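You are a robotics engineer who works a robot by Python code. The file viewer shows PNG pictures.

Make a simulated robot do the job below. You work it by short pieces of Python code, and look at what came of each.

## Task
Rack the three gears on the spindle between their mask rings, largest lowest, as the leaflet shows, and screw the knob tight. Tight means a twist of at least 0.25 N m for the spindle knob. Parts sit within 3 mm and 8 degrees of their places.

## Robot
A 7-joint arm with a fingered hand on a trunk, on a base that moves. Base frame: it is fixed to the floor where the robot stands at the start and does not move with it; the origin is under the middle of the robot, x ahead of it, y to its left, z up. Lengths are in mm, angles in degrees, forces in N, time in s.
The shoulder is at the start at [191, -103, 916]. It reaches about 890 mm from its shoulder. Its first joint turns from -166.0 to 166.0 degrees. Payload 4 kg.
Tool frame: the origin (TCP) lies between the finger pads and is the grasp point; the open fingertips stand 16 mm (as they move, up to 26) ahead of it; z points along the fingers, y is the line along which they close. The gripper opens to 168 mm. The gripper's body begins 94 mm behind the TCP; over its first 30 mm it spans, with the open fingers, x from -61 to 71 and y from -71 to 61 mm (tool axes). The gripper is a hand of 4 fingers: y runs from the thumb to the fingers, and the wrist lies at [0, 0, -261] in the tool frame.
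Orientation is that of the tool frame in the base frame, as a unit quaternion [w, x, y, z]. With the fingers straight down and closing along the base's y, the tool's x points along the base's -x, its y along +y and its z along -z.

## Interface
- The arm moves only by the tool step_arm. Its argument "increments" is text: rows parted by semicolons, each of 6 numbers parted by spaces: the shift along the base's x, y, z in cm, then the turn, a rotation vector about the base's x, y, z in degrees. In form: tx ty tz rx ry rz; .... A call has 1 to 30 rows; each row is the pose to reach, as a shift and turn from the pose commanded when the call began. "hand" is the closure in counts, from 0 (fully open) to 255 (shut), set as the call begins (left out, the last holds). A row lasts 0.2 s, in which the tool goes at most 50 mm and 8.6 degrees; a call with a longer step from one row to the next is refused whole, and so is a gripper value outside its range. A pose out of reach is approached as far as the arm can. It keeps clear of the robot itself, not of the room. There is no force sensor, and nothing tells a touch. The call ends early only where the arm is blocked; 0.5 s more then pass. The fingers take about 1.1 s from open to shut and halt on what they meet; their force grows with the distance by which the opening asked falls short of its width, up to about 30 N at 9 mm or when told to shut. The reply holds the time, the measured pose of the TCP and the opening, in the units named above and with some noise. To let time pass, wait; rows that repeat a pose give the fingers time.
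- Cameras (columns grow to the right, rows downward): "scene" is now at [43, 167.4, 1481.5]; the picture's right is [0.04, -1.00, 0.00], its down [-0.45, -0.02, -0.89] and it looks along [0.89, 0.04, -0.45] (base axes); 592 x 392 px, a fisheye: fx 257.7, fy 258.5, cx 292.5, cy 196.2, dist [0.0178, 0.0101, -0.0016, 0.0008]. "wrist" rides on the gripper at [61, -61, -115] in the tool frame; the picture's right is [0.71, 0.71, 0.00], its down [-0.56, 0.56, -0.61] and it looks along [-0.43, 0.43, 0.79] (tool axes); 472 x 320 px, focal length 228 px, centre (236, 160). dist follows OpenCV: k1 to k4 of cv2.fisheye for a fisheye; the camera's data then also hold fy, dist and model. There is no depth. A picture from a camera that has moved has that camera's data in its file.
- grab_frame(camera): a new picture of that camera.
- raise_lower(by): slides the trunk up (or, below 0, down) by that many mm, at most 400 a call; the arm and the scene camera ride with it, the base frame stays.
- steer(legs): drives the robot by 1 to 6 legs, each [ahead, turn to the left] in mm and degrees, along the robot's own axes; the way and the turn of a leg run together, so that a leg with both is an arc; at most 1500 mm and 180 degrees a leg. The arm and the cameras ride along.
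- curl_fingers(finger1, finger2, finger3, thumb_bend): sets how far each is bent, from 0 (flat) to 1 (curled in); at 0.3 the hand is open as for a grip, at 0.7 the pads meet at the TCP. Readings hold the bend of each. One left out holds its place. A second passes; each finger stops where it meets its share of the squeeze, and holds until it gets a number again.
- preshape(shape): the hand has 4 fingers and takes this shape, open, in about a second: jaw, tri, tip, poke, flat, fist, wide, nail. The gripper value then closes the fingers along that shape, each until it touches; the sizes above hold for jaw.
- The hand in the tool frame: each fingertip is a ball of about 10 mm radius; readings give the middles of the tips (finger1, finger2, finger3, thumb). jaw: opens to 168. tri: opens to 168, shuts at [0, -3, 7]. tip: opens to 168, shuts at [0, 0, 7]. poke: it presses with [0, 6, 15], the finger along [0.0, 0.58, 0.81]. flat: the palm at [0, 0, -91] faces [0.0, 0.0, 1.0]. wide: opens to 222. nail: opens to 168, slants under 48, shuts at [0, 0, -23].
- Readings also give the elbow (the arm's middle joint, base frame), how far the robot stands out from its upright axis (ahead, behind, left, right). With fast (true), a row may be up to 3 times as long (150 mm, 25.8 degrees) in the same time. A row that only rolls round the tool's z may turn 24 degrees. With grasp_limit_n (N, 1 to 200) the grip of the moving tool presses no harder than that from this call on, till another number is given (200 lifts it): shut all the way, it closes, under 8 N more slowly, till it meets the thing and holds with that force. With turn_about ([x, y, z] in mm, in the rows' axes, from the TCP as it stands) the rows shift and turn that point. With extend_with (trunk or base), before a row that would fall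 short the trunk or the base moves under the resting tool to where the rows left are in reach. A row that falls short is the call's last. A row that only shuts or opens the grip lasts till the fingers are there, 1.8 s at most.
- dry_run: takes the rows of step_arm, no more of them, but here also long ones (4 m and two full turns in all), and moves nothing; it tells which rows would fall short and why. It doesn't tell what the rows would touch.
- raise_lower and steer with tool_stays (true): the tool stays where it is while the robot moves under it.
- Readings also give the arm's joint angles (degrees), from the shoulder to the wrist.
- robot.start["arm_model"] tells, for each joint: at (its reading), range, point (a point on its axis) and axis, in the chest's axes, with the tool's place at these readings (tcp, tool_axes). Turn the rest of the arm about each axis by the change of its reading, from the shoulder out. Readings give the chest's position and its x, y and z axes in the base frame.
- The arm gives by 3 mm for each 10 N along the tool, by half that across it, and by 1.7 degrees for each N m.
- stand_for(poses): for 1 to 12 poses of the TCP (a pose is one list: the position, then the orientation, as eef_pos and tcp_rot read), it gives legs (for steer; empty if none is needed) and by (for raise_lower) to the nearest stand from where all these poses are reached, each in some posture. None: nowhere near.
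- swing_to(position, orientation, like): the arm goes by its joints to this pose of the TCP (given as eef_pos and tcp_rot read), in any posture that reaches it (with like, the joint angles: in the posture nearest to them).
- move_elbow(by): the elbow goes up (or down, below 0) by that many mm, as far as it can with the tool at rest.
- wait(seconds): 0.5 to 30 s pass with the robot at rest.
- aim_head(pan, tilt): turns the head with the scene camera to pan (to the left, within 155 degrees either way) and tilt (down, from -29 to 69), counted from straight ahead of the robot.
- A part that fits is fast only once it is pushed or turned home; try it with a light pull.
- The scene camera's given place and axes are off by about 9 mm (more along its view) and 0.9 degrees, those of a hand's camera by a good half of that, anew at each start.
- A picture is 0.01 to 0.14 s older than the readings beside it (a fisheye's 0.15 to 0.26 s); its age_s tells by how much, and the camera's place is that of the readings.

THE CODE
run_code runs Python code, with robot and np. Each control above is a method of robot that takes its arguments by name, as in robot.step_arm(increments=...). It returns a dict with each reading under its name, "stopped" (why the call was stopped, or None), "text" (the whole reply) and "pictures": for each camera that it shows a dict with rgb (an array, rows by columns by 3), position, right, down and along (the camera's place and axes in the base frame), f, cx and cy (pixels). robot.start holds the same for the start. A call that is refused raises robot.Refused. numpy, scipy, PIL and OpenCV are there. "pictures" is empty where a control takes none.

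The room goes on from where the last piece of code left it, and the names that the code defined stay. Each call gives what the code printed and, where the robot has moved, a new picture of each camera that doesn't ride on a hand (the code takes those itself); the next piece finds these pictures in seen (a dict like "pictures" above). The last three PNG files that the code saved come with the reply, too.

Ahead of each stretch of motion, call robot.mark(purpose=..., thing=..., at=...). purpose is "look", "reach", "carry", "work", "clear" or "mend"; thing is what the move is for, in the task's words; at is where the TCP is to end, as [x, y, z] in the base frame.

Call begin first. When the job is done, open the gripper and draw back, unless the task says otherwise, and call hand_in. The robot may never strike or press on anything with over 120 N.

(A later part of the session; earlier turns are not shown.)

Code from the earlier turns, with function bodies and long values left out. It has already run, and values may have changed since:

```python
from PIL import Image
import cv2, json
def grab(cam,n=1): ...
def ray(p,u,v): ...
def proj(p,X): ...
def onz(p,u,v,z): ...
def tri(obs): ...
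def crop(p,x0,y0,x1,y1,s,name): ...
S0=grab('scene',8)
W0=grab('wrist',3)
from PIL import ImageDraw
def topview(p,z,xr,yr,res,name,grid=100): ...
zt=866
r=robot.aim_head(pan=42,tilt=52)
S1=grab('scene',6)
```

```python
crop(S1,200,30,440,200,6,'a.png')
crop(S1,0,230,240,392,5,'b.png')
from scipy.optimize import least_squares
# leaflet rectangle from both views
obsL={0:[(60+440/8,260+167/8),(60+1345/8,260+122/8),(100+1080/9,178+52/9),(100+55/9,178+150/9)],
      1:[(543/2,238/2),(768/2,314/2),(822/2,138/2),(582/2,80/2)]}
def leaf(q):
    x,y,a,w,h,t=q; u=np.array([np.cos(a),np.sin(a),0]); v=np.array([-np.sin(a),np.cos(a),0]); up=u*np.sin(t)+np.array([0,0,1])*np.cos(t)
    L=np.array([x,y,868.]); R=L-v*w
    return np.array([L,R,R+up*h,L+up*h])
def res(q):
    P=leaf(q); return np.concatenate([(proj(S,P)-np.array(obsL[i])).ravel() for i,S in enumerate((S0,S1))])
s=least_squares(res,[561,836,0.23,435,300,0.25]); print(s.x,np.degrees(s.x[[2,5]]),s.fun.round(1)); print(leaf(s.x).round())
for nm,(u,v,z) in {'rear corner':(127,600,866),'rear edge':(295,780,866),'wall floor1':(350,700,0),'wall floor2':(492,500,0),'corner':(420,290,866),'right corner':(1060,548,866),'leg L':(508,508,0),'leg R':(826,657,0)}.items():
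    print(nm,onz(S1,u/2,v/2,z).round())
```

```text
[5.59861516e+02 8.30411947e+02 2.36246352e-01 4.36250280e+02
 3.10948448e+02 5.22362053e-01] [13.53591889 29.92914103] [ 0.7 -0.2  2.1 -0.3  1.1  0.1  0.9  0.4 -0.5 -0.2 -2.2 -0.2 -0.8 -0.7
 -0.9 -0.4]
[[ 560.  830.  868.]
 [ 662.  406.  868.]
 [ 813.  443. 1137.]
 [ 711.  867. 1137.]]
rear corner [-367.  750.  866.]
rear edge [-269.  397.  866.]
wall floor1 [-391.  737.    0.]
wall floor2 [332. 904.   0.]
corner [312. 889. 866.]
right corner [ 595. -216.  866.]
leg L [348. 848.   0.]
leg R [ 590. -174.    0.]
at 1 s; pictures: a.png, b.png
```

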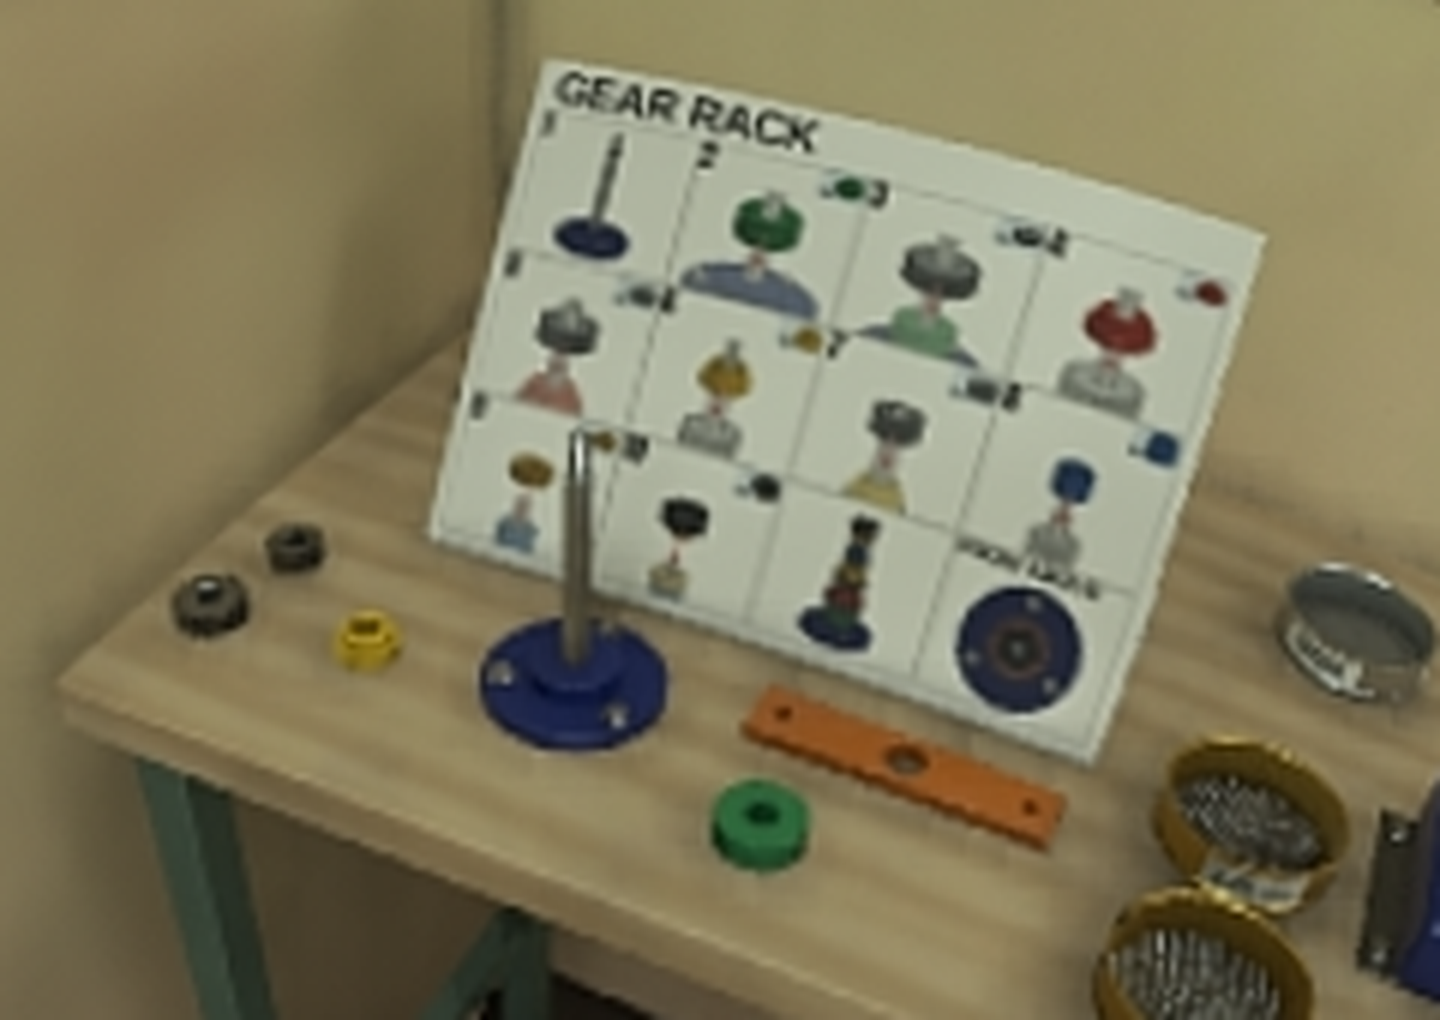

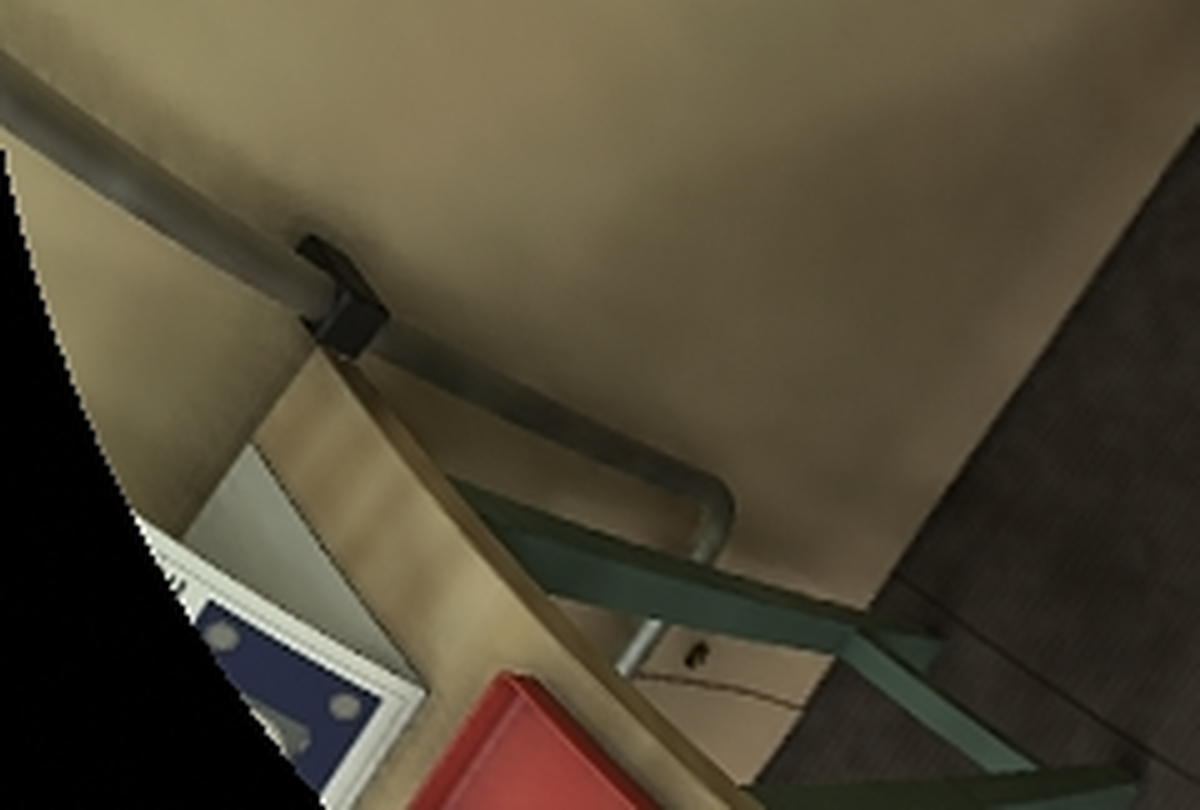

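```python
from scipy.spatial.transform import Rotation as Rot
AL=np.radians(13.6); UD=np.array([np.cos(AL),np.sin(AL),0]); US=np.array([np.sin(AL),-np.cos(AL),0]); O=np.array([312,889,0.]); UZ=np.array([0,0,1.])
def T(d,s,z): return O+d*UD+s*US+z*UZ
def toT(X): X=np.array(X,float); return np.array([(X-O)@UD,(X-O)@US,X[2]])
def quat(R): q=Rot.from_matrix(R).as_quat(); return [float(q[3]),float(q[0]),float(q[1]),float(q[2])]
def mat(q): return Rot.from_quat([q[1],q[2],q[3],q[0]]).as_matrix()
R0=mat([0,0,1,0])
def Rz(a): return Rot.from_euler('z',a,degrees=True).as_matrix()
def pose(X,R): return [float(x) for x in X]+quat(R)
for nm,ps in {'red':[pose(T(505,521,880),R0)],'back left':[pose(T(505,250,880),R0)],'all':[pose(T(505,521,880),R0),pose(T(97,47,880),R0),pose(T(136,271,1080),R0),pose(T(125,980,880),R0),pose(T(78,409,880),R0)],'front':[pose(T(97,47,880),R0),pose(T(136,271,1080),R0),pose(T(78,409,880),R0)]}.items():
    try:
        r=robot.stand_for(poses=ps); print(nm,r['text'])
    except Exception as e: print(nm,e)
crop(S1,250,270,592,392,4,'a.png')
```

```text
red legs: [[0.0, 50.2], [585.8, 0.0], [0.0, -50.2]]
by: -100.0
back left legs: [[0.0, 54.5], [645.2, 0.0], [0.0, -39.5]]
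by: -100.0
all legs: [[0.0, 59.0], [437.3, 0.0], [0.0, -44.0]]
by: 100.0
front legs: [[0.0, 74.1], [546.0, 0.0], [0.0, -74.1]]
by: 0.0
at 1 s; pictures: scene, a.png
```

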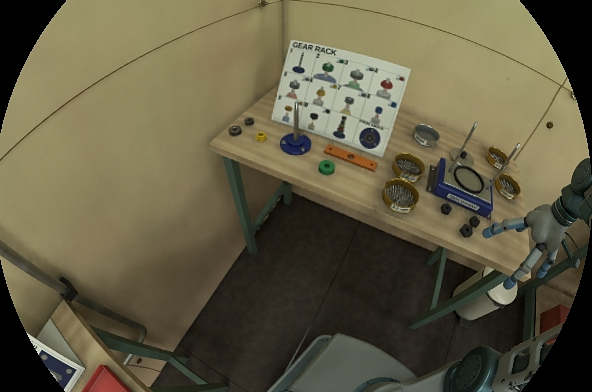

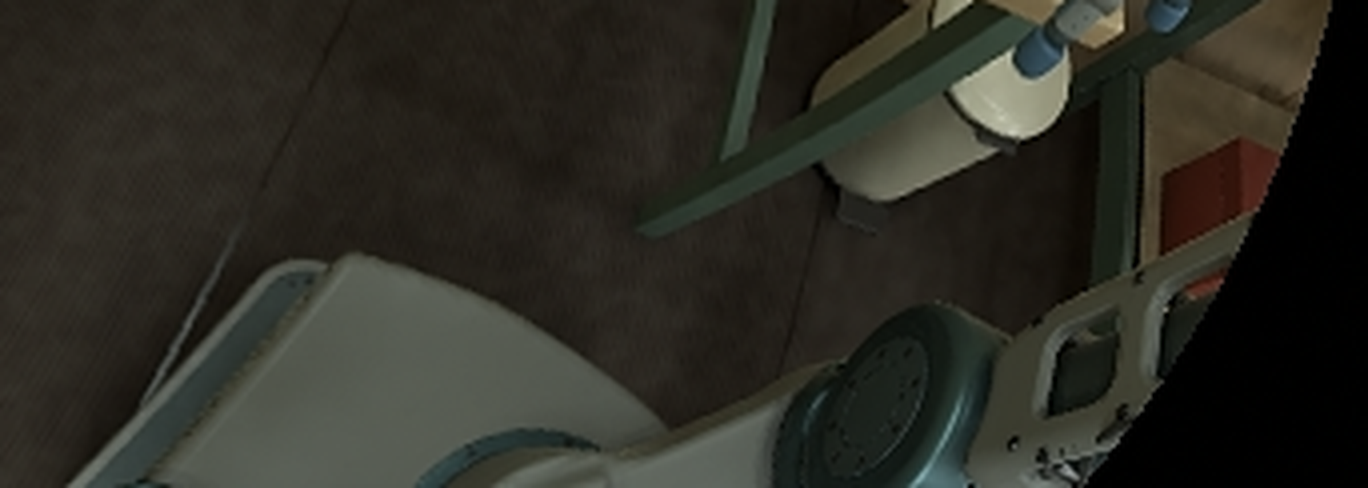

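```python
robot.mark(purpose="look",thing="room for the base near the bench",at=[507,-75,987])
r=robot.aim_head(pan=-95,tilt=68)
S2=grab('scene',4)
print({k:v for k,v in S2.items() if 'rgb' not in k}, r['stands out'])
im=np.clip(255*(S2['rgbf']/255)**0.7,0,255).astype(np.uint8)
Image.fromarray(im).resize((592*2,392*2),Image.LANCZOS).save('a.png')
```

```text
{'position': array([ -65.2,  101.4, 1419.3]), 'right': array([-0.9964,  0.085 ,  0.    ]), 'down': array([ 0.0788,  0.9231, -0.3765]), 'along': array([-0.032 , -0.3751, -0.9264]), 'f': 257.7, 'cx': 292.5, 'cy': 196.2, 'fy': 258.5, 'dist': array([ 0.0178,  0.0101, -0.0016,  0.0008]), 'model': 'fisheye', 'age_s': 0.228} [613.0, 255.0, 267.0, 267.0]
at 4 s; pictures: scene, a.png
```

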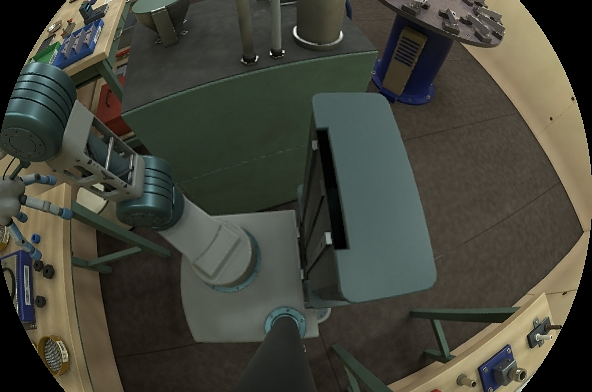

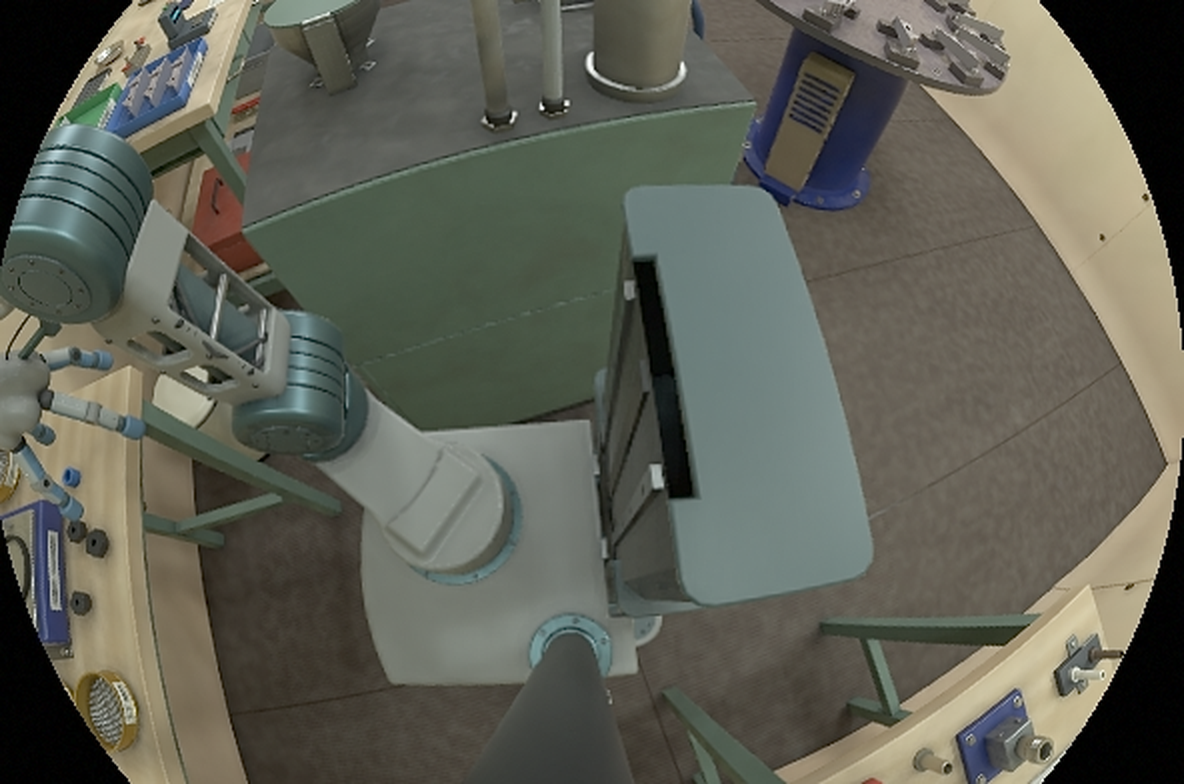

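```python
for z in (700,750,780,800,835):
    print(z,'J1ring',onz(S2,452/2,518/2,z).round(),'mast',onz(S2,570/2,652/2,z).round(),'deck FL',onz(S2,388/2,682/2,z).round(),onz(S1,675/2,668/2,z).round(),'front',onz(S2,360/2,540/2,z).round(),'BR',onz(S2,590/2,421/2,z).round())
print(tri([(S2,388/2,682/2),(S1,675/2,668/2)]))
topview(S2,0,(-1000,1000),(-1200,900),2,'a.png',200)
topview(S2,866,(-700,800),(-700,900),1.5,'b.png',100)
```

```text
700 J1ring [115. -14. 700.] mast [-38. 182. 700.] deck FL [220. 220. 700.] [157. 191. 700.] front [258.  14. 700.] BR [ -94. -144.  700.]
750 J1ring [102.  -6. 750.] mast [-40. 176. 750.] deck FL [201. 211. 750.] [147. 192. 750.] front [235.  20. 750.] BR [ -92. -127.  750.]
780 J1ring [ 95.  -1. 780.] mast [-41. 173. 780.] deck FL [189. 206. 780.] [140. 194. 780.] front [222.  23. 780.] BR [ -90. -117.  780.]
800 J1ring [ 90.   2. 800.] mast [-42. 170. 800.] deck FL [181. 203. 800.] [136. 194. 800.] front [213.  26. 800.] BR [ -90. -110.  800.]
835 J1ring [ 81.   7. 835.] mast [-43. 167. 835.] deck FL [167. 197. 835.] [129. 196. 835.] front [197.  30. 835.] BR [-88. -98. 835.]
(array([119.53393641, 190.44212139, 927.33640512]), [array([5.4, 4.4]), array([ 6.7, -1.3])])
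at 4 s; pictures: a.png, b.png
```

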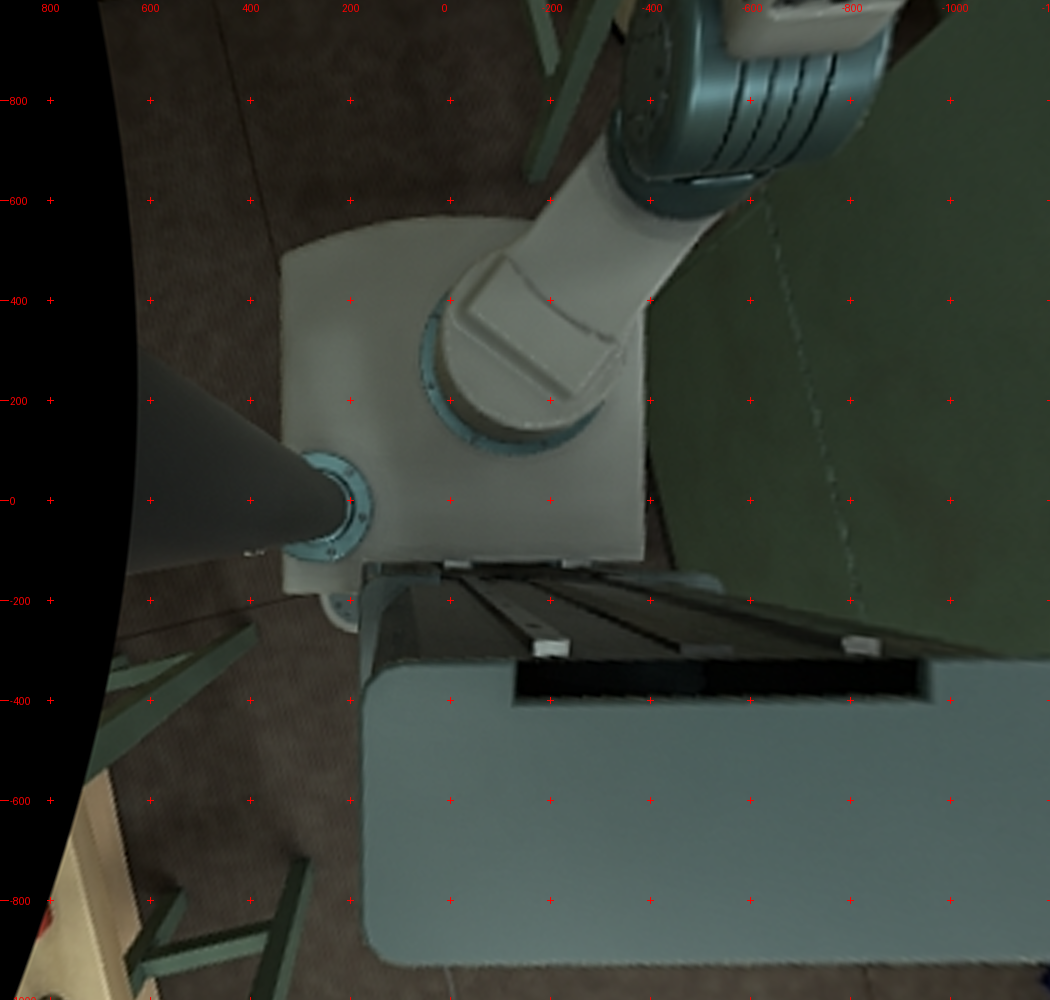

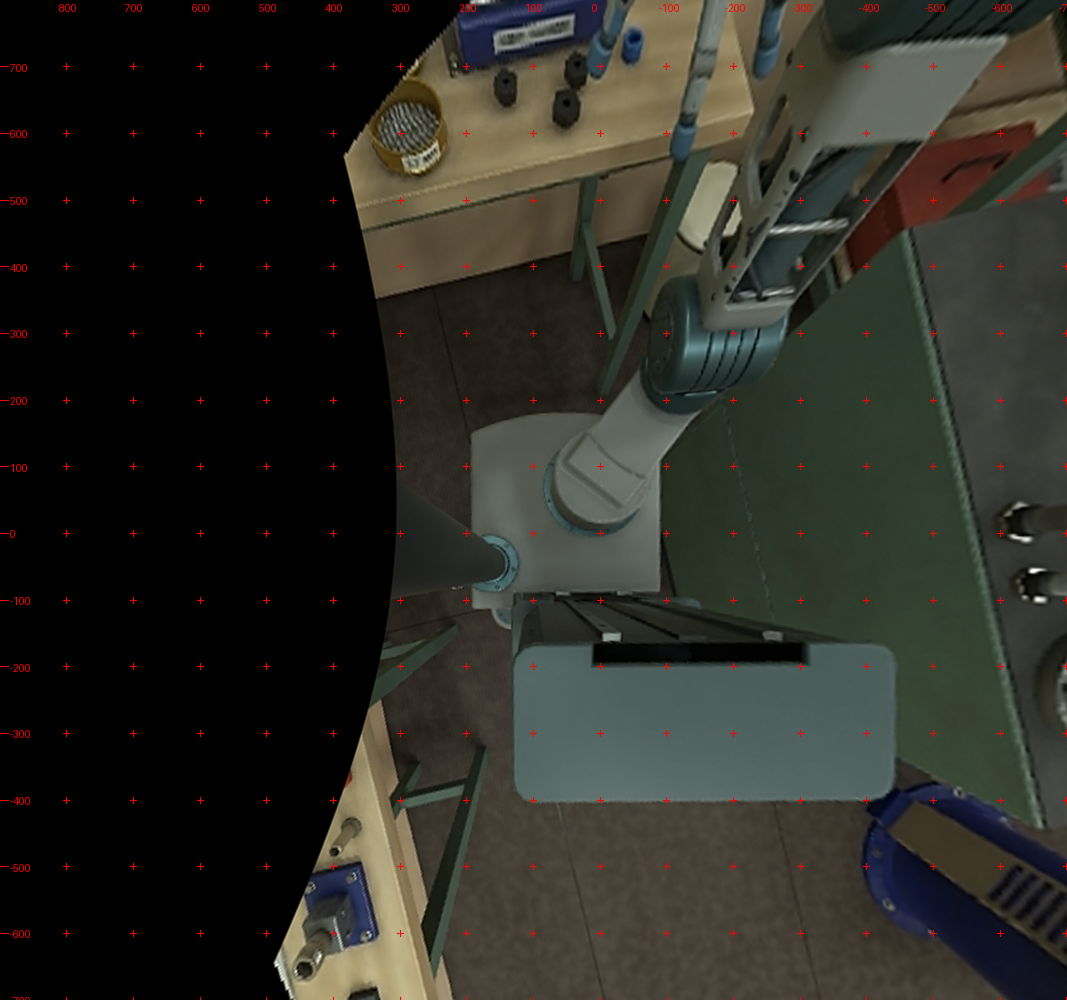

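```python
def cropg(p,x0,y0,x1,y1,s,name,step=10,gam=1.0):
    a=p['rgb'][y0:y1,x0:x1]
    if gam!=1: a=np.clip(255*(a/255.)**gam,0,255).astype(np.uint8)
    im=Image.fromarray(a).resize(((x1-x0)*s,(y1-y0)*s),Image.BICUBIC); d=ImageDraw.Draw(im)
    for x in range(int(np.ceil(x0/step)*step),x1,step):
        d.line([((x-x0)*s,0),((x-x0)*s,6)],fill='red'); d.text(((x-x0)*s+2,6),str(x),fill='red')
    for y in range(int(np.ceil(y0/step)*step),y1,step):
        d.line([(0,(y-y0)*s),(6,(y-y0)*s)],fill='red'); d.text((8,(y-y0)*s-5),str(y),fill='red')
    if name: im.save(name)
    return im
cropg(S2,0,160,180,300,7,'a.png',gam=0.7)
cropg(S1,400,180,580,340,7,'b.png',gam=0.7)
cropg(S0,290,230,450,380,7,'c.png',gam=0.7)
```

```text
at 4 s; pictures: a.png, b.png, c.png
```

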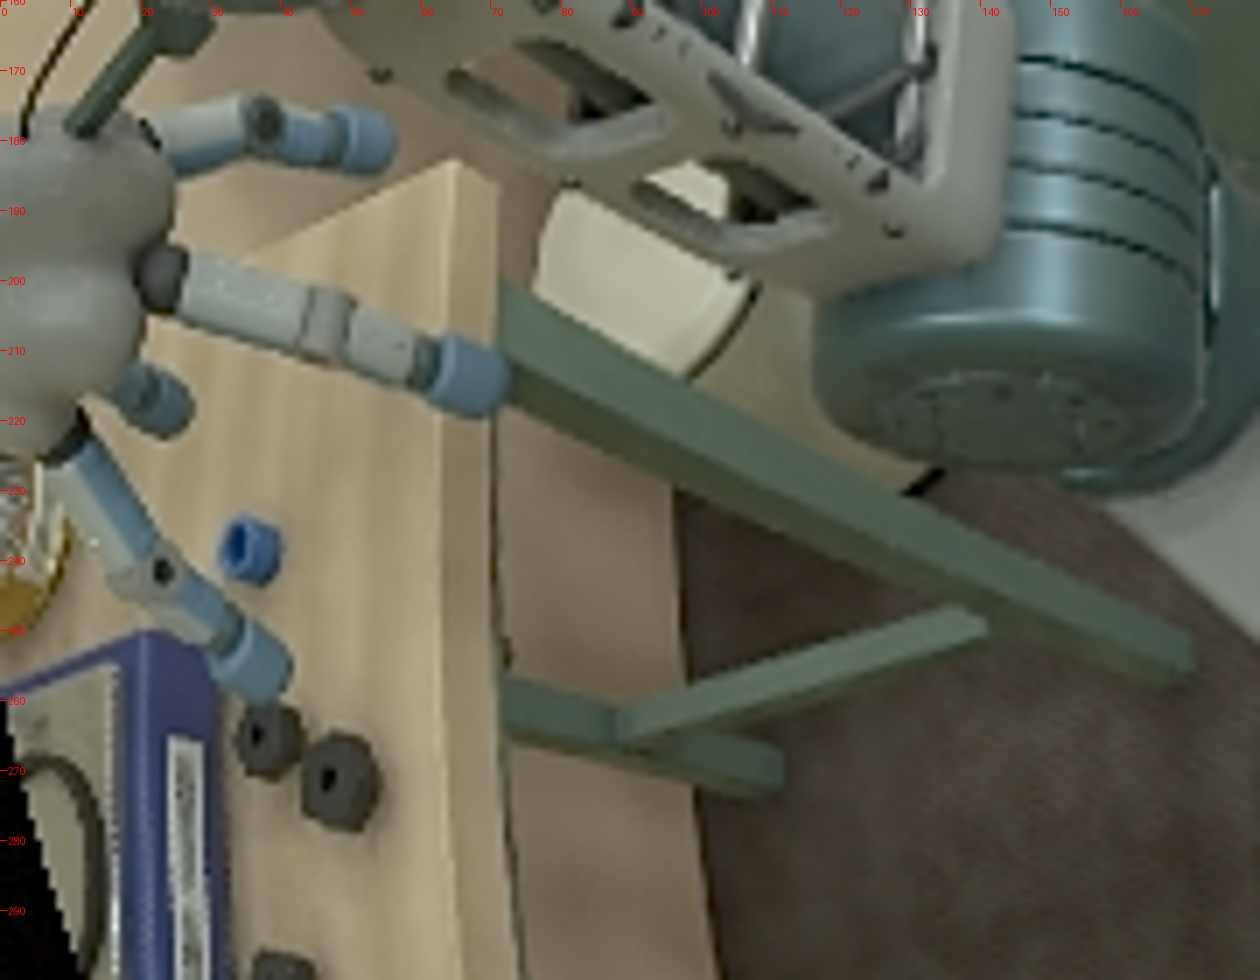

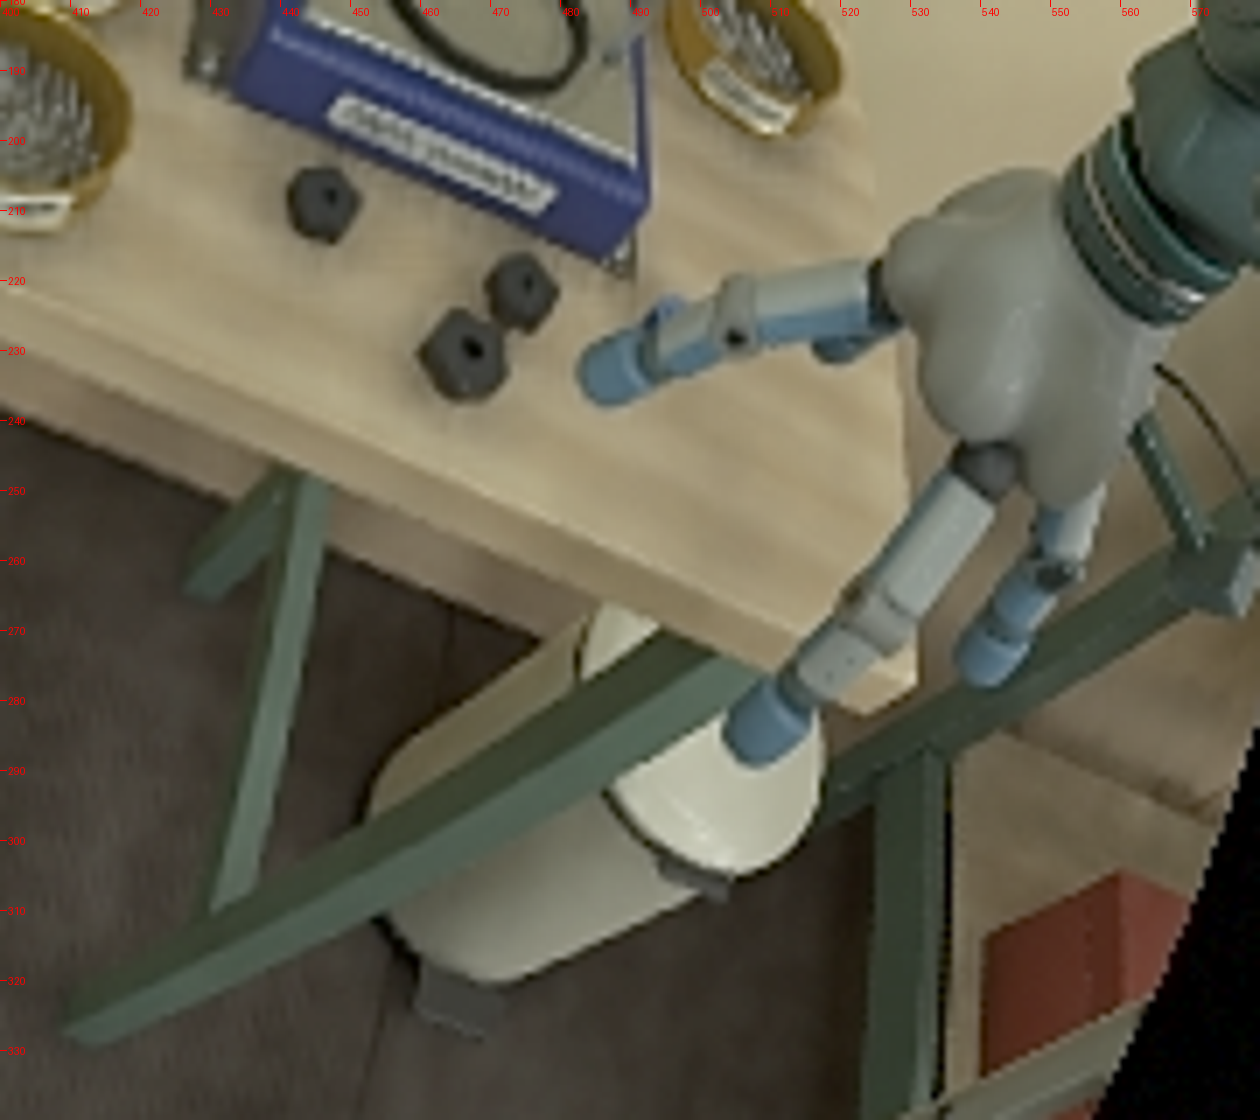

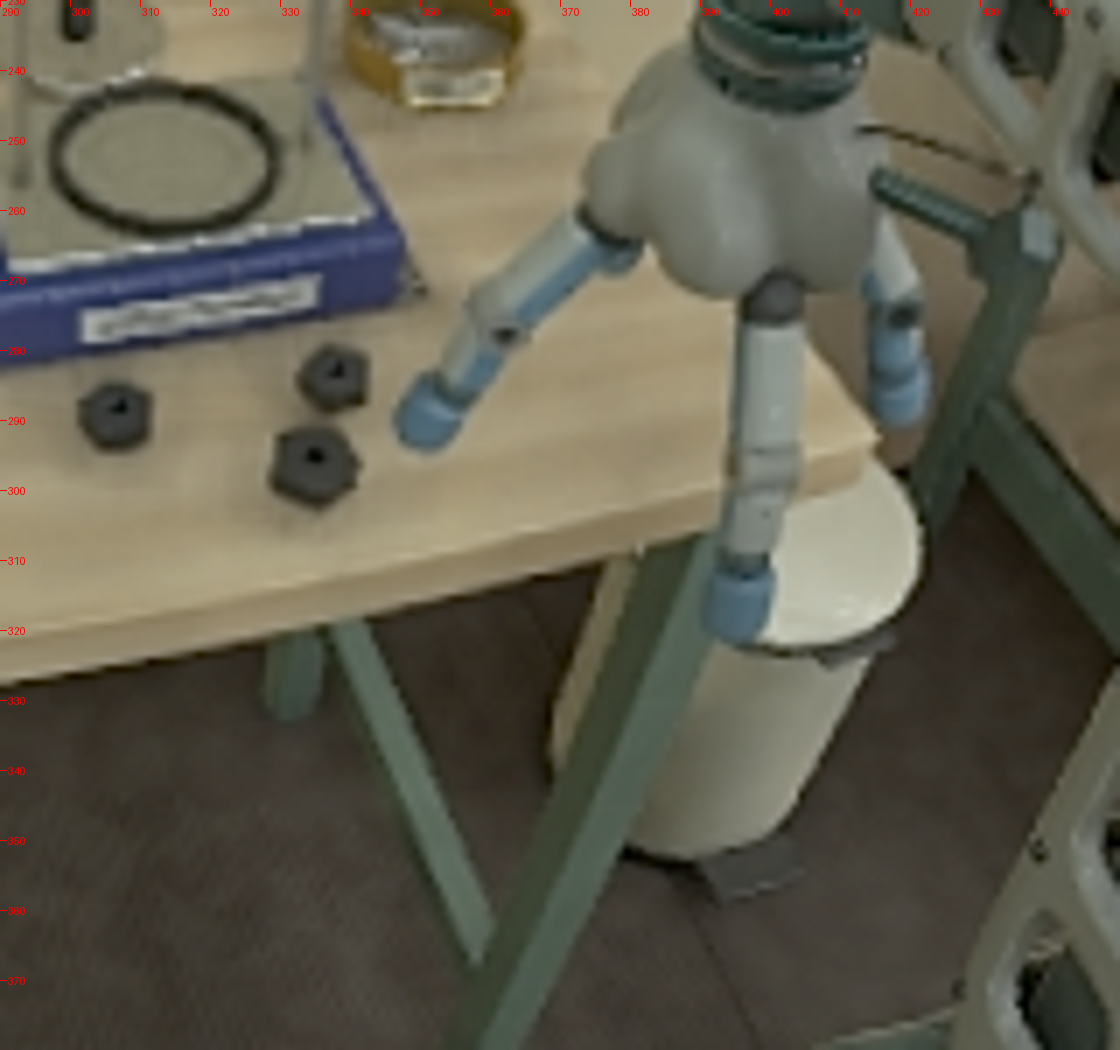

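```python
CAL={'s':np.zeros(6),'w':np.zeros(6)}
def kind(p): return 's' if p.get('model')=='fisheye' else 'w'
def cor(p,c=None):
    c=CAL[kind(p)] if c is None else c
    R=np.stack([p['right'],p['down'],p['along']],1); U,_,Vt=np.linalg.svd(R); R=U@Vt
    R2=R@Rot.from_rotvec(np.radians(c[3:6])).as_matrix()
    q=dict(p); q['position']=p['position']+R@c[:3]; q['right'],q['down'],q['along']=R2.T
    return q
OBS=[] # (pic,name,u,v,sigma)
KNOWN={}
def add(p,name,u,v,s=0.5): OBS.append((p,name,u,v,s))
def addc(p,x0,y0,sc,d,s=0.5):
    for k,(u,v) in d.items(): add(p,k,x0+u/sc,y0+v/sc,s)
KNOWN.update({'f1_0':[414.2,-74.5,979.9],'f2_0':[507.7,18.7,980.4],'th_0':[507.8,-167,980.6],'f3_0':[599.8,-74.9,980.2]})
addc(S2,0,160,7,{'f2_0':(255,668),'f1_0':(470,378),'th_0':(363,140),'f3_0':(163,408)},1.2)
addc(S2,0,160,7,{'kA':(328,778),'kB':(257,735),'blue':(238,546),'cornR':(455,158)})
addc(S1,400,180,7,{'f2_0':(612,374),'f1_0':(762,728),'th_0':(990,655)},1.2)
addc(S1,400,180,7,{'kA':(474,348),'kB':(528,283),'kC':(331,196),'cornR':(916,683)})
addc(S0,290,230,7,{'f2_0':(428,422),'f1_0':(738,612),'th_0':(901,400)},1.2)
addc(S0,290,230,7,{'kA':(316,455),'kB':(338,370),'kC':(120,408),'cornR':(878,440)})
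addc(W0,140,160,7,{'kA':(946,241),'kB':(692,337),'kC':(1090,494),'blue':(245,228)})
addc(S0,60,260,8,{'green':(970,376),'gm':(192,340),'gs':(272,228),'yel':(400,325),'cornL':(42,535),'leafBL':(440,167),'leafBR':(1345,122),'barL':(950,232),'barR':(1293,212)})
addc(S0,100,178,9,{'leafTR':(1080,52),'leafTL':(55,150),'sp':(252,725)})
addc(S1,200,30,6,{'green':(763,813),'gm':(208,588),'gs':(297,538),'yel':(367,627),'cornL':(58,685),'leafBL':(428,537),'leafBR':(1098,762),'barL':(783,711),'barR':(1030,806),'leafTR':(1268,236),'leafTL':(546,58),'sp':(581,432)})
add(W0,'green',1352/3,843/3,1.0)
def BA(extra=None,verbose=True):
    names=sorted({o[1] for o in OBS if o[1] not in KNOWN and sum(q[1]==o[1] for q in OBS)>1})
    X0=[tri([(cor(o[0]),o[2],o[3]) for o in OBS if o[1]==n])[0] for n in names]
    pics={id(o[0]):o[0] for o in OBS}
    def f(x):
        c={'s':x[:6],'w':x[6:12]}; P=dict(KNOWN); P.update({n:x[12+3*i:15+3*i] for i,n in enumerate(names)})
        cp={k:cor(p,c[kind(p)]) for k,p in pics.items()}
        r=[(proj(cp[id(p)],P[n])[0]-[u,v])/s for p,n,u,v,s in OBS if n in P]
        r=np.concatenate(r)
        pr=np.concatenate([x[:6]/[6,6,9,.7,.7,.7],x[6:12]/[3.5,3.5,5,.4,.4,.4]])
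        return np.concatenate([r,pr]+([extra(P)] if extra else []))
    s=least_squares(f,np.concatenate([CAL['s'],CAL['w']]+X0),loss='soft_l1',f_scale=2)
    CAL['s']=s.x[:6];CAL['w']=s.x[6:12]
    P={n:s.x[12+3*i:15+3*i] for i,n in enumerate(names)}
    if verbose:
        print('cal',CAL['s'].round(2),CAL['w'].round(2),'rms',np.sqrt(np.mean(s.fun**2)).round(2))
        for n in names: print(n,P[n].round(1),toT(P[n]).round(1),[np.round(proj(cor(p),P[n])[0]-[u,v],1).tolist() for p,m,u,v,_ in OBS if m==n])
        for p,m,u,v,_ in OBS:
            if m in KNOWN: print(m,np.round(proj(cor(p),KNOWN[m])[0]-[u,v],1),end='; ')
    return P
def ex(P): return np.array([P['cornL'][2]-P['cornR'][2],P['leafBL'][2]-P['cornR'][2]-2,P['leafBR'][2]-P['cornR'][2]-2,(P['kA'][2]-P['cornR'][2]-22)/3,P['kB'][2]-P['kC'][2],(P['green'][2]-P['cornR'][2]-20)/3])
P=BA(ex)
```

```text
cal [ 8.3   1.63 11.73  0.15  0.69  0.02] [-2.34 -1.7   0.65 -0.07 -0.13  0.59] rms 0.55
barL [584.7 546.3 864.7] [184.5 397.3 864.7] [[-0.1, -0.1], [0.0, 0.1]]
barR [611.9 401.8 869.6] [176.9 544.  869.6] [[-0.0, -0.0], [0.0, 0.0]]
blue [654.7 -43.2 896.6] [113.9 986.7 896.6] [[-0.0, 0.0], [0.0, -0.0]]
cornL [324.2 863.3 876.9] [  5.8  27.8 876.9] [[-0.0, 0.6], [0.2, -0.7]]
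cornR [ 580.9 -220.1  876.9] [5.0000e-01 1.1413e+03 8.7690e+02] [[0.0, -0.2], [-0.2, 0.1], [-0.1, -0.2]]
gm [450.7 884.7 857.2] [133.8  36.8 857.2] [[-0.2, -0.1], [0.1, 0.2]]
green [485.8 491.  896. ] [ 75.3 427.7 896. ] [[-0.2, 0.7], [0.3, -0.2], [-0.3, 0.8]]
gs [506.4 861.5 877. ] [182.4  72.5 877. ] [[0.2, 0.1], [-0.1, -0.2]]
kA [565.9  48.4 899.5] [ 49.1 876.8 899.5] [[-0.2, -0.2], [0.0, -0.3], [-0.1, 0.4], [-0.0, -0.1]]
kB [617.   34.2 899.3] [ 95.5 902.6 899.3] [[-0.0, -0.1], [0.2, -0.1], [-0.3, 0.3], [-0.0, -0.0]]
kC [594.1 130.1 899.3] [ 95.7 803.9 899.3] [[0.3, -0.3], [-0.1, 0.2], [0.0, -0.1]]
leafBL [559.2 795.9 878.9] [218.4 148.6 878.9] [[-0.3, 0.3], [0.4, -0.2]]
leafBR [658.3 388.  879. ] [218.8 568.4 879. ] [[0.4, -0.3], [-0.5, 0.2]]
leafTL [ 736.8  861.  1126.9] [ 406.3  127.1 1126.9] [[0.1, 0.0], [-0.0, -0.1]]
leafTR [ 831.3  429.6 1129.6] [ 396.7  568.7 1129.6] [[0.1, 0.1], [-0.1, -0.2]]
sp [ 534.3  656.1 1021. ] [ 161.4  278.7 1021. ] [[0.1, 0.1], [-0.1, -0.2]]
yel [476.9 766.8 871.3] [131.5 157.6 871.3] [[0.1, 0.1], [-0.1, -0.1]]
f2_0 [ 1.4 -1.5]; f1_0 [1.2 0.2]; th_0 [0.6 1.3]; f3_0 [ 1.4 -0.8]; f2_0 [0.2 0.8]; f1_0 [-0.9  0.2]; th_0 [-1.6 -0.7]; f2_0 [0.7 0.8]; f1_0 [-0.5  0.2]; th_0 [-1.4  0.3];
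at 4 s; pictures: none, as the robot has not moved
```

```python
ST={}
def upd(r,reset=False):
    ST['r']=r; ST['p']=np.array(r['eef_pos'],float); ST['R']=mat(r['tcp_rot'])
    if reset or 'cp' not in ST: ST['cp']=ST['p'].copy(); ST['cR']=ST['R'].copy()
    return r
def show(r=None):
    r=r or ST['r']
    print('t',r['time'],'pos',r['eef_pos'],'T',toT(r['eef_pos']).round(1),'cmd-err',(ST['p']-ST['cp']).round(1),np.degrees(Rot.from_matrix(ST['R']@ST['cR'].T).as_rotvec()).round(1),'w',r['width'],'J',r['joint angles'],'elbT',toT(r['elbow']).round(),'trunk',r['trunk travel left (down, up)'],'stopped',r['stopped'])
def plan(wps,v=200.,w=35.,blend=40.,ramp=2):
    """wps: list of (pos,R). smooth path with rounded corners and eased ends -> list of (pos,R)"""
    Ps=[ST['cp']]+[np.array(p,float) for p,_ in wps]; Rs=[ST['cR']]
    for _,R in wps: Rs.append(Rs[-1] if R is None else R)
    vs=v if np.iterable(v) else [v]*len(wps)
    dt=0.01; xs=[Ps[0]]; rv=[np.zeros(3)]; idx=[0.]
    for i in range(len(wps)):
        L=np.linalg.norm(Ps[i+1]-Ps[i]); a=np.degrees(Rot.from_matrix(Rs[i+1]@Rs[i].T).magnitude())
        n=max(2,int(np.ceil(max(L/vs[i],a/w)/dt)))
        for k in range(1,n+1): xs.append(Ps[i]+(Ps[i+1]-Ps[i])*k/n); idx.append(i+k/n)
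    xs=np.array(xs); idx=np.array(idx); m=int(ramp*0.2/dt)
    pad=lambda a: np.concatenate([np.repeat(a[:1],m,0),a,np.repeat(a[-1:],m,0)])
    k=np.ones(m+1)/(m+1)
    xs=np.stack([np.convolve(pad(xs)[:,j],k,'valid') for j in range(3)],1); idx=np.convolve(pad(idx),k,'valid')
    N=max(1,int(np.ceil((len(xs)-1)/20))); out=[]
    for j in range(1,N+1):
        t=int(round(j*(len(xs)-1)/N)); i=min(int(idx[t]),len(wps)-1); f=idx[t]-i
        R=Rot.from_rotvec(Rot.from_matrix(Rs[i+1]@Rs[i].T).as_rotvec()*f).as_matrix()@Rs[i]
        out.append((xs[t],R))
    out[-1]=(Ps[-1],Rs[-1])
    return out
def rows(path):
    return '; '.join(' '.join('%.3f'%x for x in np.concatenate([(p-ST['cp'])/10,np.degrees(Rot.from_matrix(R@ST['cR'].T).as_rotvec())])) for p,R in path)
def run(path,**kw):
    while path:
        seg,path=path[:30],path[30:]
        r=robot.step_arm(increments=rows(seg),**kw)
        ST['cp'],ST['cR']=np.array(seg[-1][0]),seg[-1][1]; upd(r)
        if r['stopped'] or np.linalg.norm(ST['p']-ST['cp'])>12:
            print('!!',r['text']); upd(r,True); break
    show(); return r
def go(wps,v=200.,w=35.,ramp=2,**kw): return run(plan(wps,v,w,ramp=ramp),**kw)
def dry(wps): print(robot.dry_run(increments=rows([(np.array(p,float),R) for p,R in wps]))['text'])
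RL=Rz(58.6)@R0
stand=T(-215,715,0); HD=25.
rel=Rz(-HD)@(np.array([486,494,0])-stand); print(stand,rel)
robot.mark(purpose="reach",thing="green mask ring",at=[486,494,890])
upd(robot.raise_lower(by=108),True); show()
go([([rel[0],rel[1],1085],Rz(58.6-HD)@R0)])
r=robot.aim_head(pan=8,tilt=52); print(r['text'])
```

```text
[271.15499574 143.49233027   0.        ] [342.84664247 226.87040825   0.        ]
t 6.0 pos [509.0, -75.2, 1095.3] T [ -35.2  983.5 1095.3] cmd-err [0. 0. 0.] [0. 0. 0.] w 168.0 J [38.1, -43.0, -1.2, 100.3, -0.1, 80.9, -85.0] elbT [-320.  939. 1365.] trunk [-587.0, 3.0] stopped None
t 8.6 pos [342.2, 226.7, 1085.5] T [-126.4  650.8 1085.5] cmd-err [-0.6 -0.2  0.5] [ 0.  -0.1 -0.1] w 168.0 J [3.9, -68.0, -12.7, 113.9, 0.1, 78.8, -59.4] elbT [-308.  875. 1368.] trunk [-587.0, 3.0] stopped None
time: 10.8
eef_pos: [342.2, 226.8, 1085.4]
tcp_rot: [0.0, -0.288, 0.958, 0.001]
width: 168.0
shape: jaw
bend: [0.3, 0.3, 0.3, 0.3]
fingertips: [[93.3, 0.3, 7.3], [-0.2, 93.5, 6.8], [-92.3, -0.1, 7.0], [-0.3, -92.2, 6.6]]
joint angles: [4.0, -67.9, -12.8, 113.9, -0.2, 78.7, -59.2]
elbow: [218.3, -33.5, 1368.0]
trunk travel left (down, up): [-587.0, 3.0]
robot x, y, heading: [0.8, 3.1, 0.0]
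stands out: [435.0, 255.0, 320.0, 267.0]
chest position: [-0.1, 0.3, 1101.9]
chest axes: [[1.0, 0.0, 0.0], [0.0, 1.0, -0.0001], [0.0, 0.0001, 1.0]]
head pan, tilt: [8.0, 52.0]
at 11 s; pictures: scene
```

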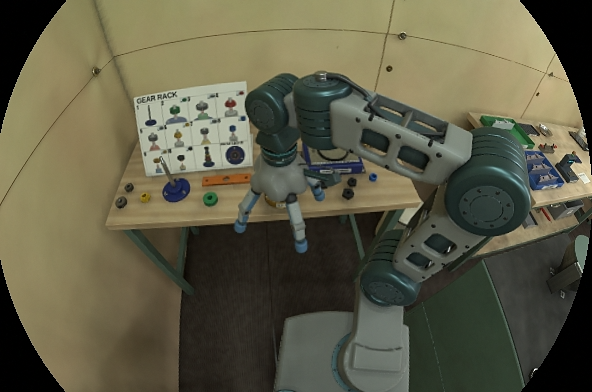

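```python
S3=grab('scene',4)
def arcs(legs,x,y,h):
    for a,t in legs:
        tr=np.radians(t); c=a if abs(tr)<1e-6 else 2*a/tr*np.sin(tr/2)
        x+=c*np.cos(np.radians(h)+tr/2); y+=c*np.sin(np.radians(h)+tr/2); h+=t
    return np.array([x,y,h])
s=least_squares(lambda q: arcs([[q[0],q[1]],[q[0],HD-q[1]]],0.8,3.1,0)[:2]-stand[:2],[160,40])
legs=[[round(s.x[0],1),round(s.x[1],1)],[round(s.x[0],1),round(HD-s.x[1],1)]]; print(legs)
r=upd(robot.steer(legs=legs),True); print(r['text']); print(toT([*r['robot x, y, heading'][:2],0]))
S4=grab('scene',6); W1=grab('wrist',4)
cropg(W1,0,0,472,320,3,'a.png',20)
cropg(S4,140,80,400,280,5,'b.png',20)
```

```text
[[np.float64(155.3), np.float64(42.3)], [np.float64(155.3), np.float64(-17.3)]]
time: 14.6
eef_pos: [489.3, 492.3, 1085.9]
tcp_rot: [-0.001, -0.486, 0.874, 0.0]
width: 168.0
shape: jaw
bend: [0.3, 0.3, 0.3, 0.3]
fingertips: [[93.3, 0.3, 7.3], [-0.2, 93.5, 6.8], [-92.3, -0.1, 7.0], [-0.3, -92.2, 6.6]]
joint angles: [4.0, -67.6, -12.6, 113.8, -0.8, 78.9, -58.9]
elbow: [482.4, 203.7, 1366.4]
trunk travel left (down, up): [-587.0, 3.0]
robot x, y, heading: [272.9, 145.0, 24.8]
stands out: [435.0, 255.0, 320.0, 267.0]
chest position: [274.8, 142.0, 1102.8]
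chest axes: [[0.9076, 0.4198, 0.0002], [-0.4198, 0.9076, -0.0001], [-0.0003, 0.0, 1.0]]
head pan, tilt: [8.0, 52.0]
[-212.94940727  713.94492781    0.        ]
at 15 s; pictures: scene, a.png, b.png
```

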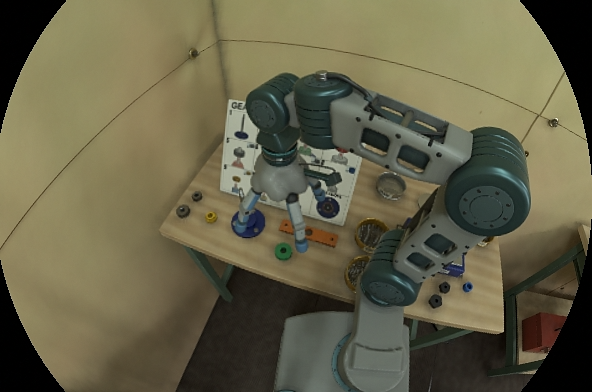

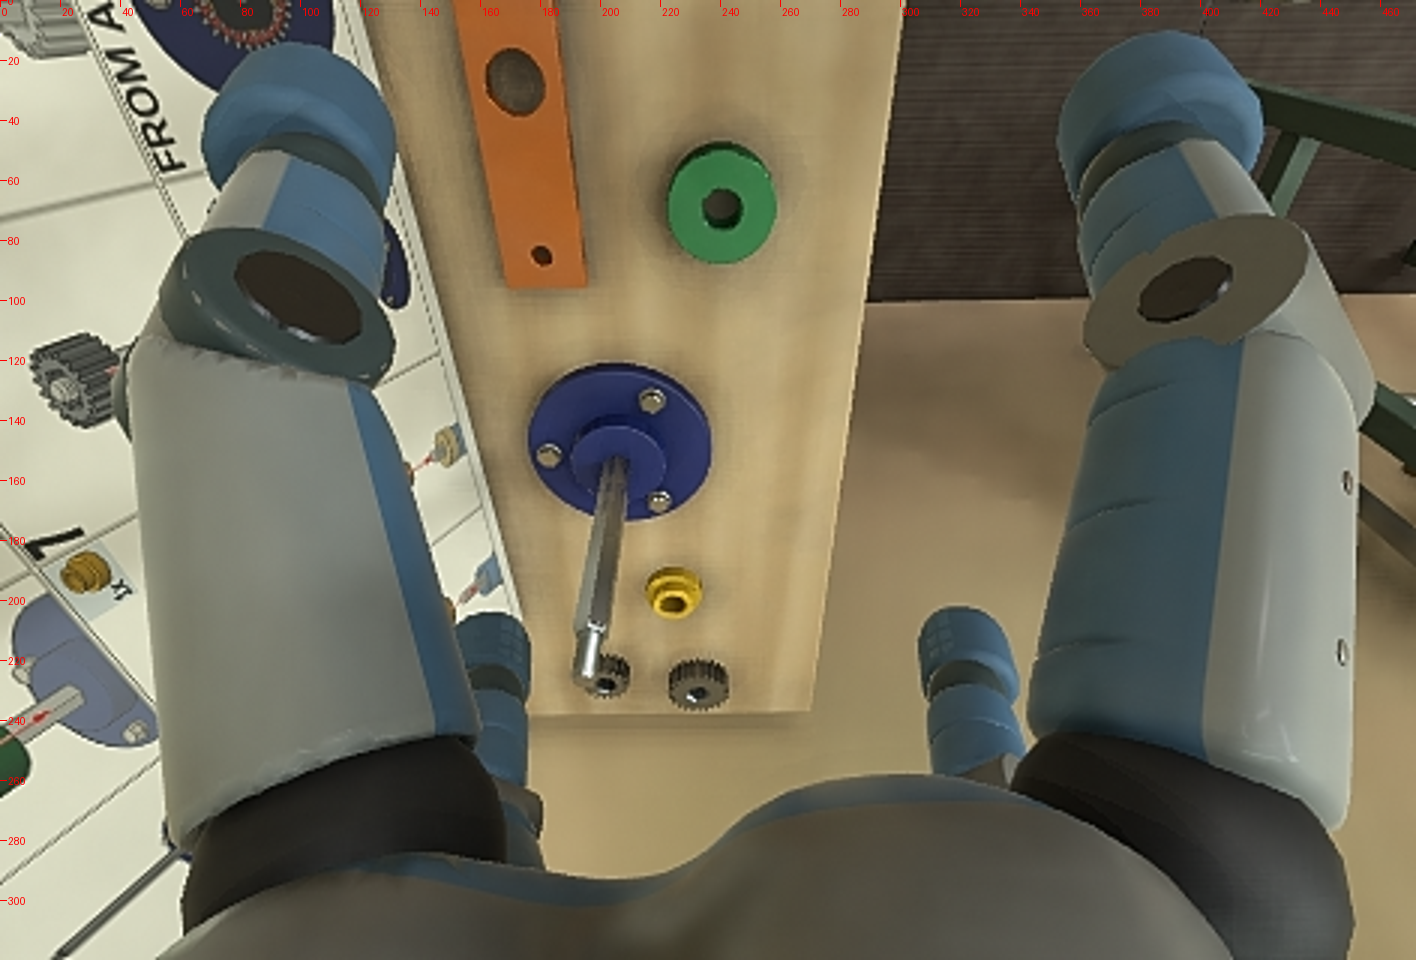

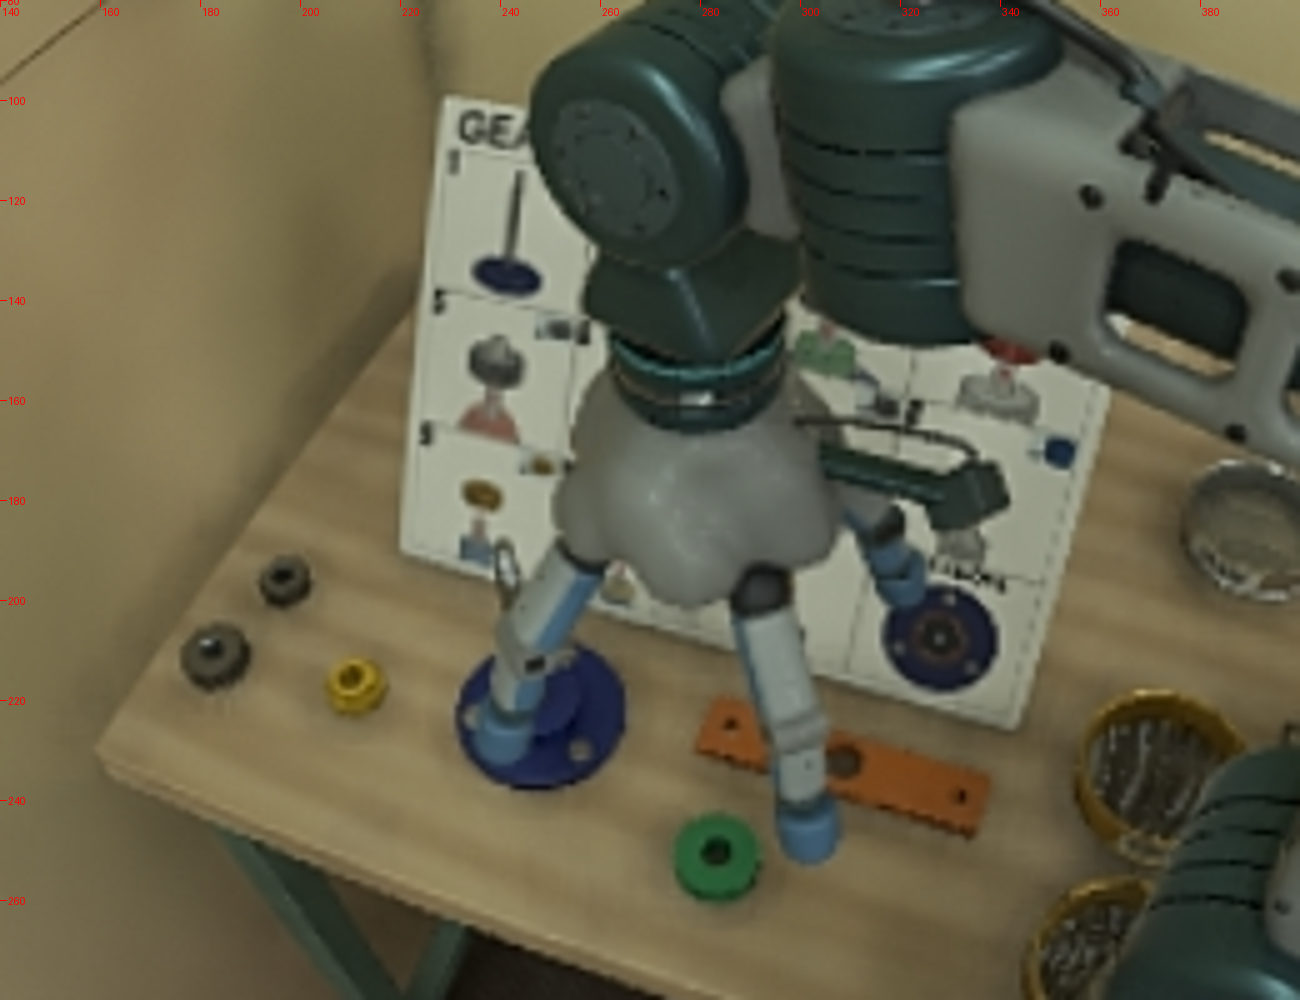

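```python
W1=grab('wrist',8)
cropg(W1,170,110,270,245,9,'a.png',10,0.8)
cropg(W1,160,30,270,100,12,'b.png',10,0.8)
cropg(W1,0,100,180,270,6,'c.png',10,1)
```

```text
at 15 s; pictures: a.png, b.png, c.png
```

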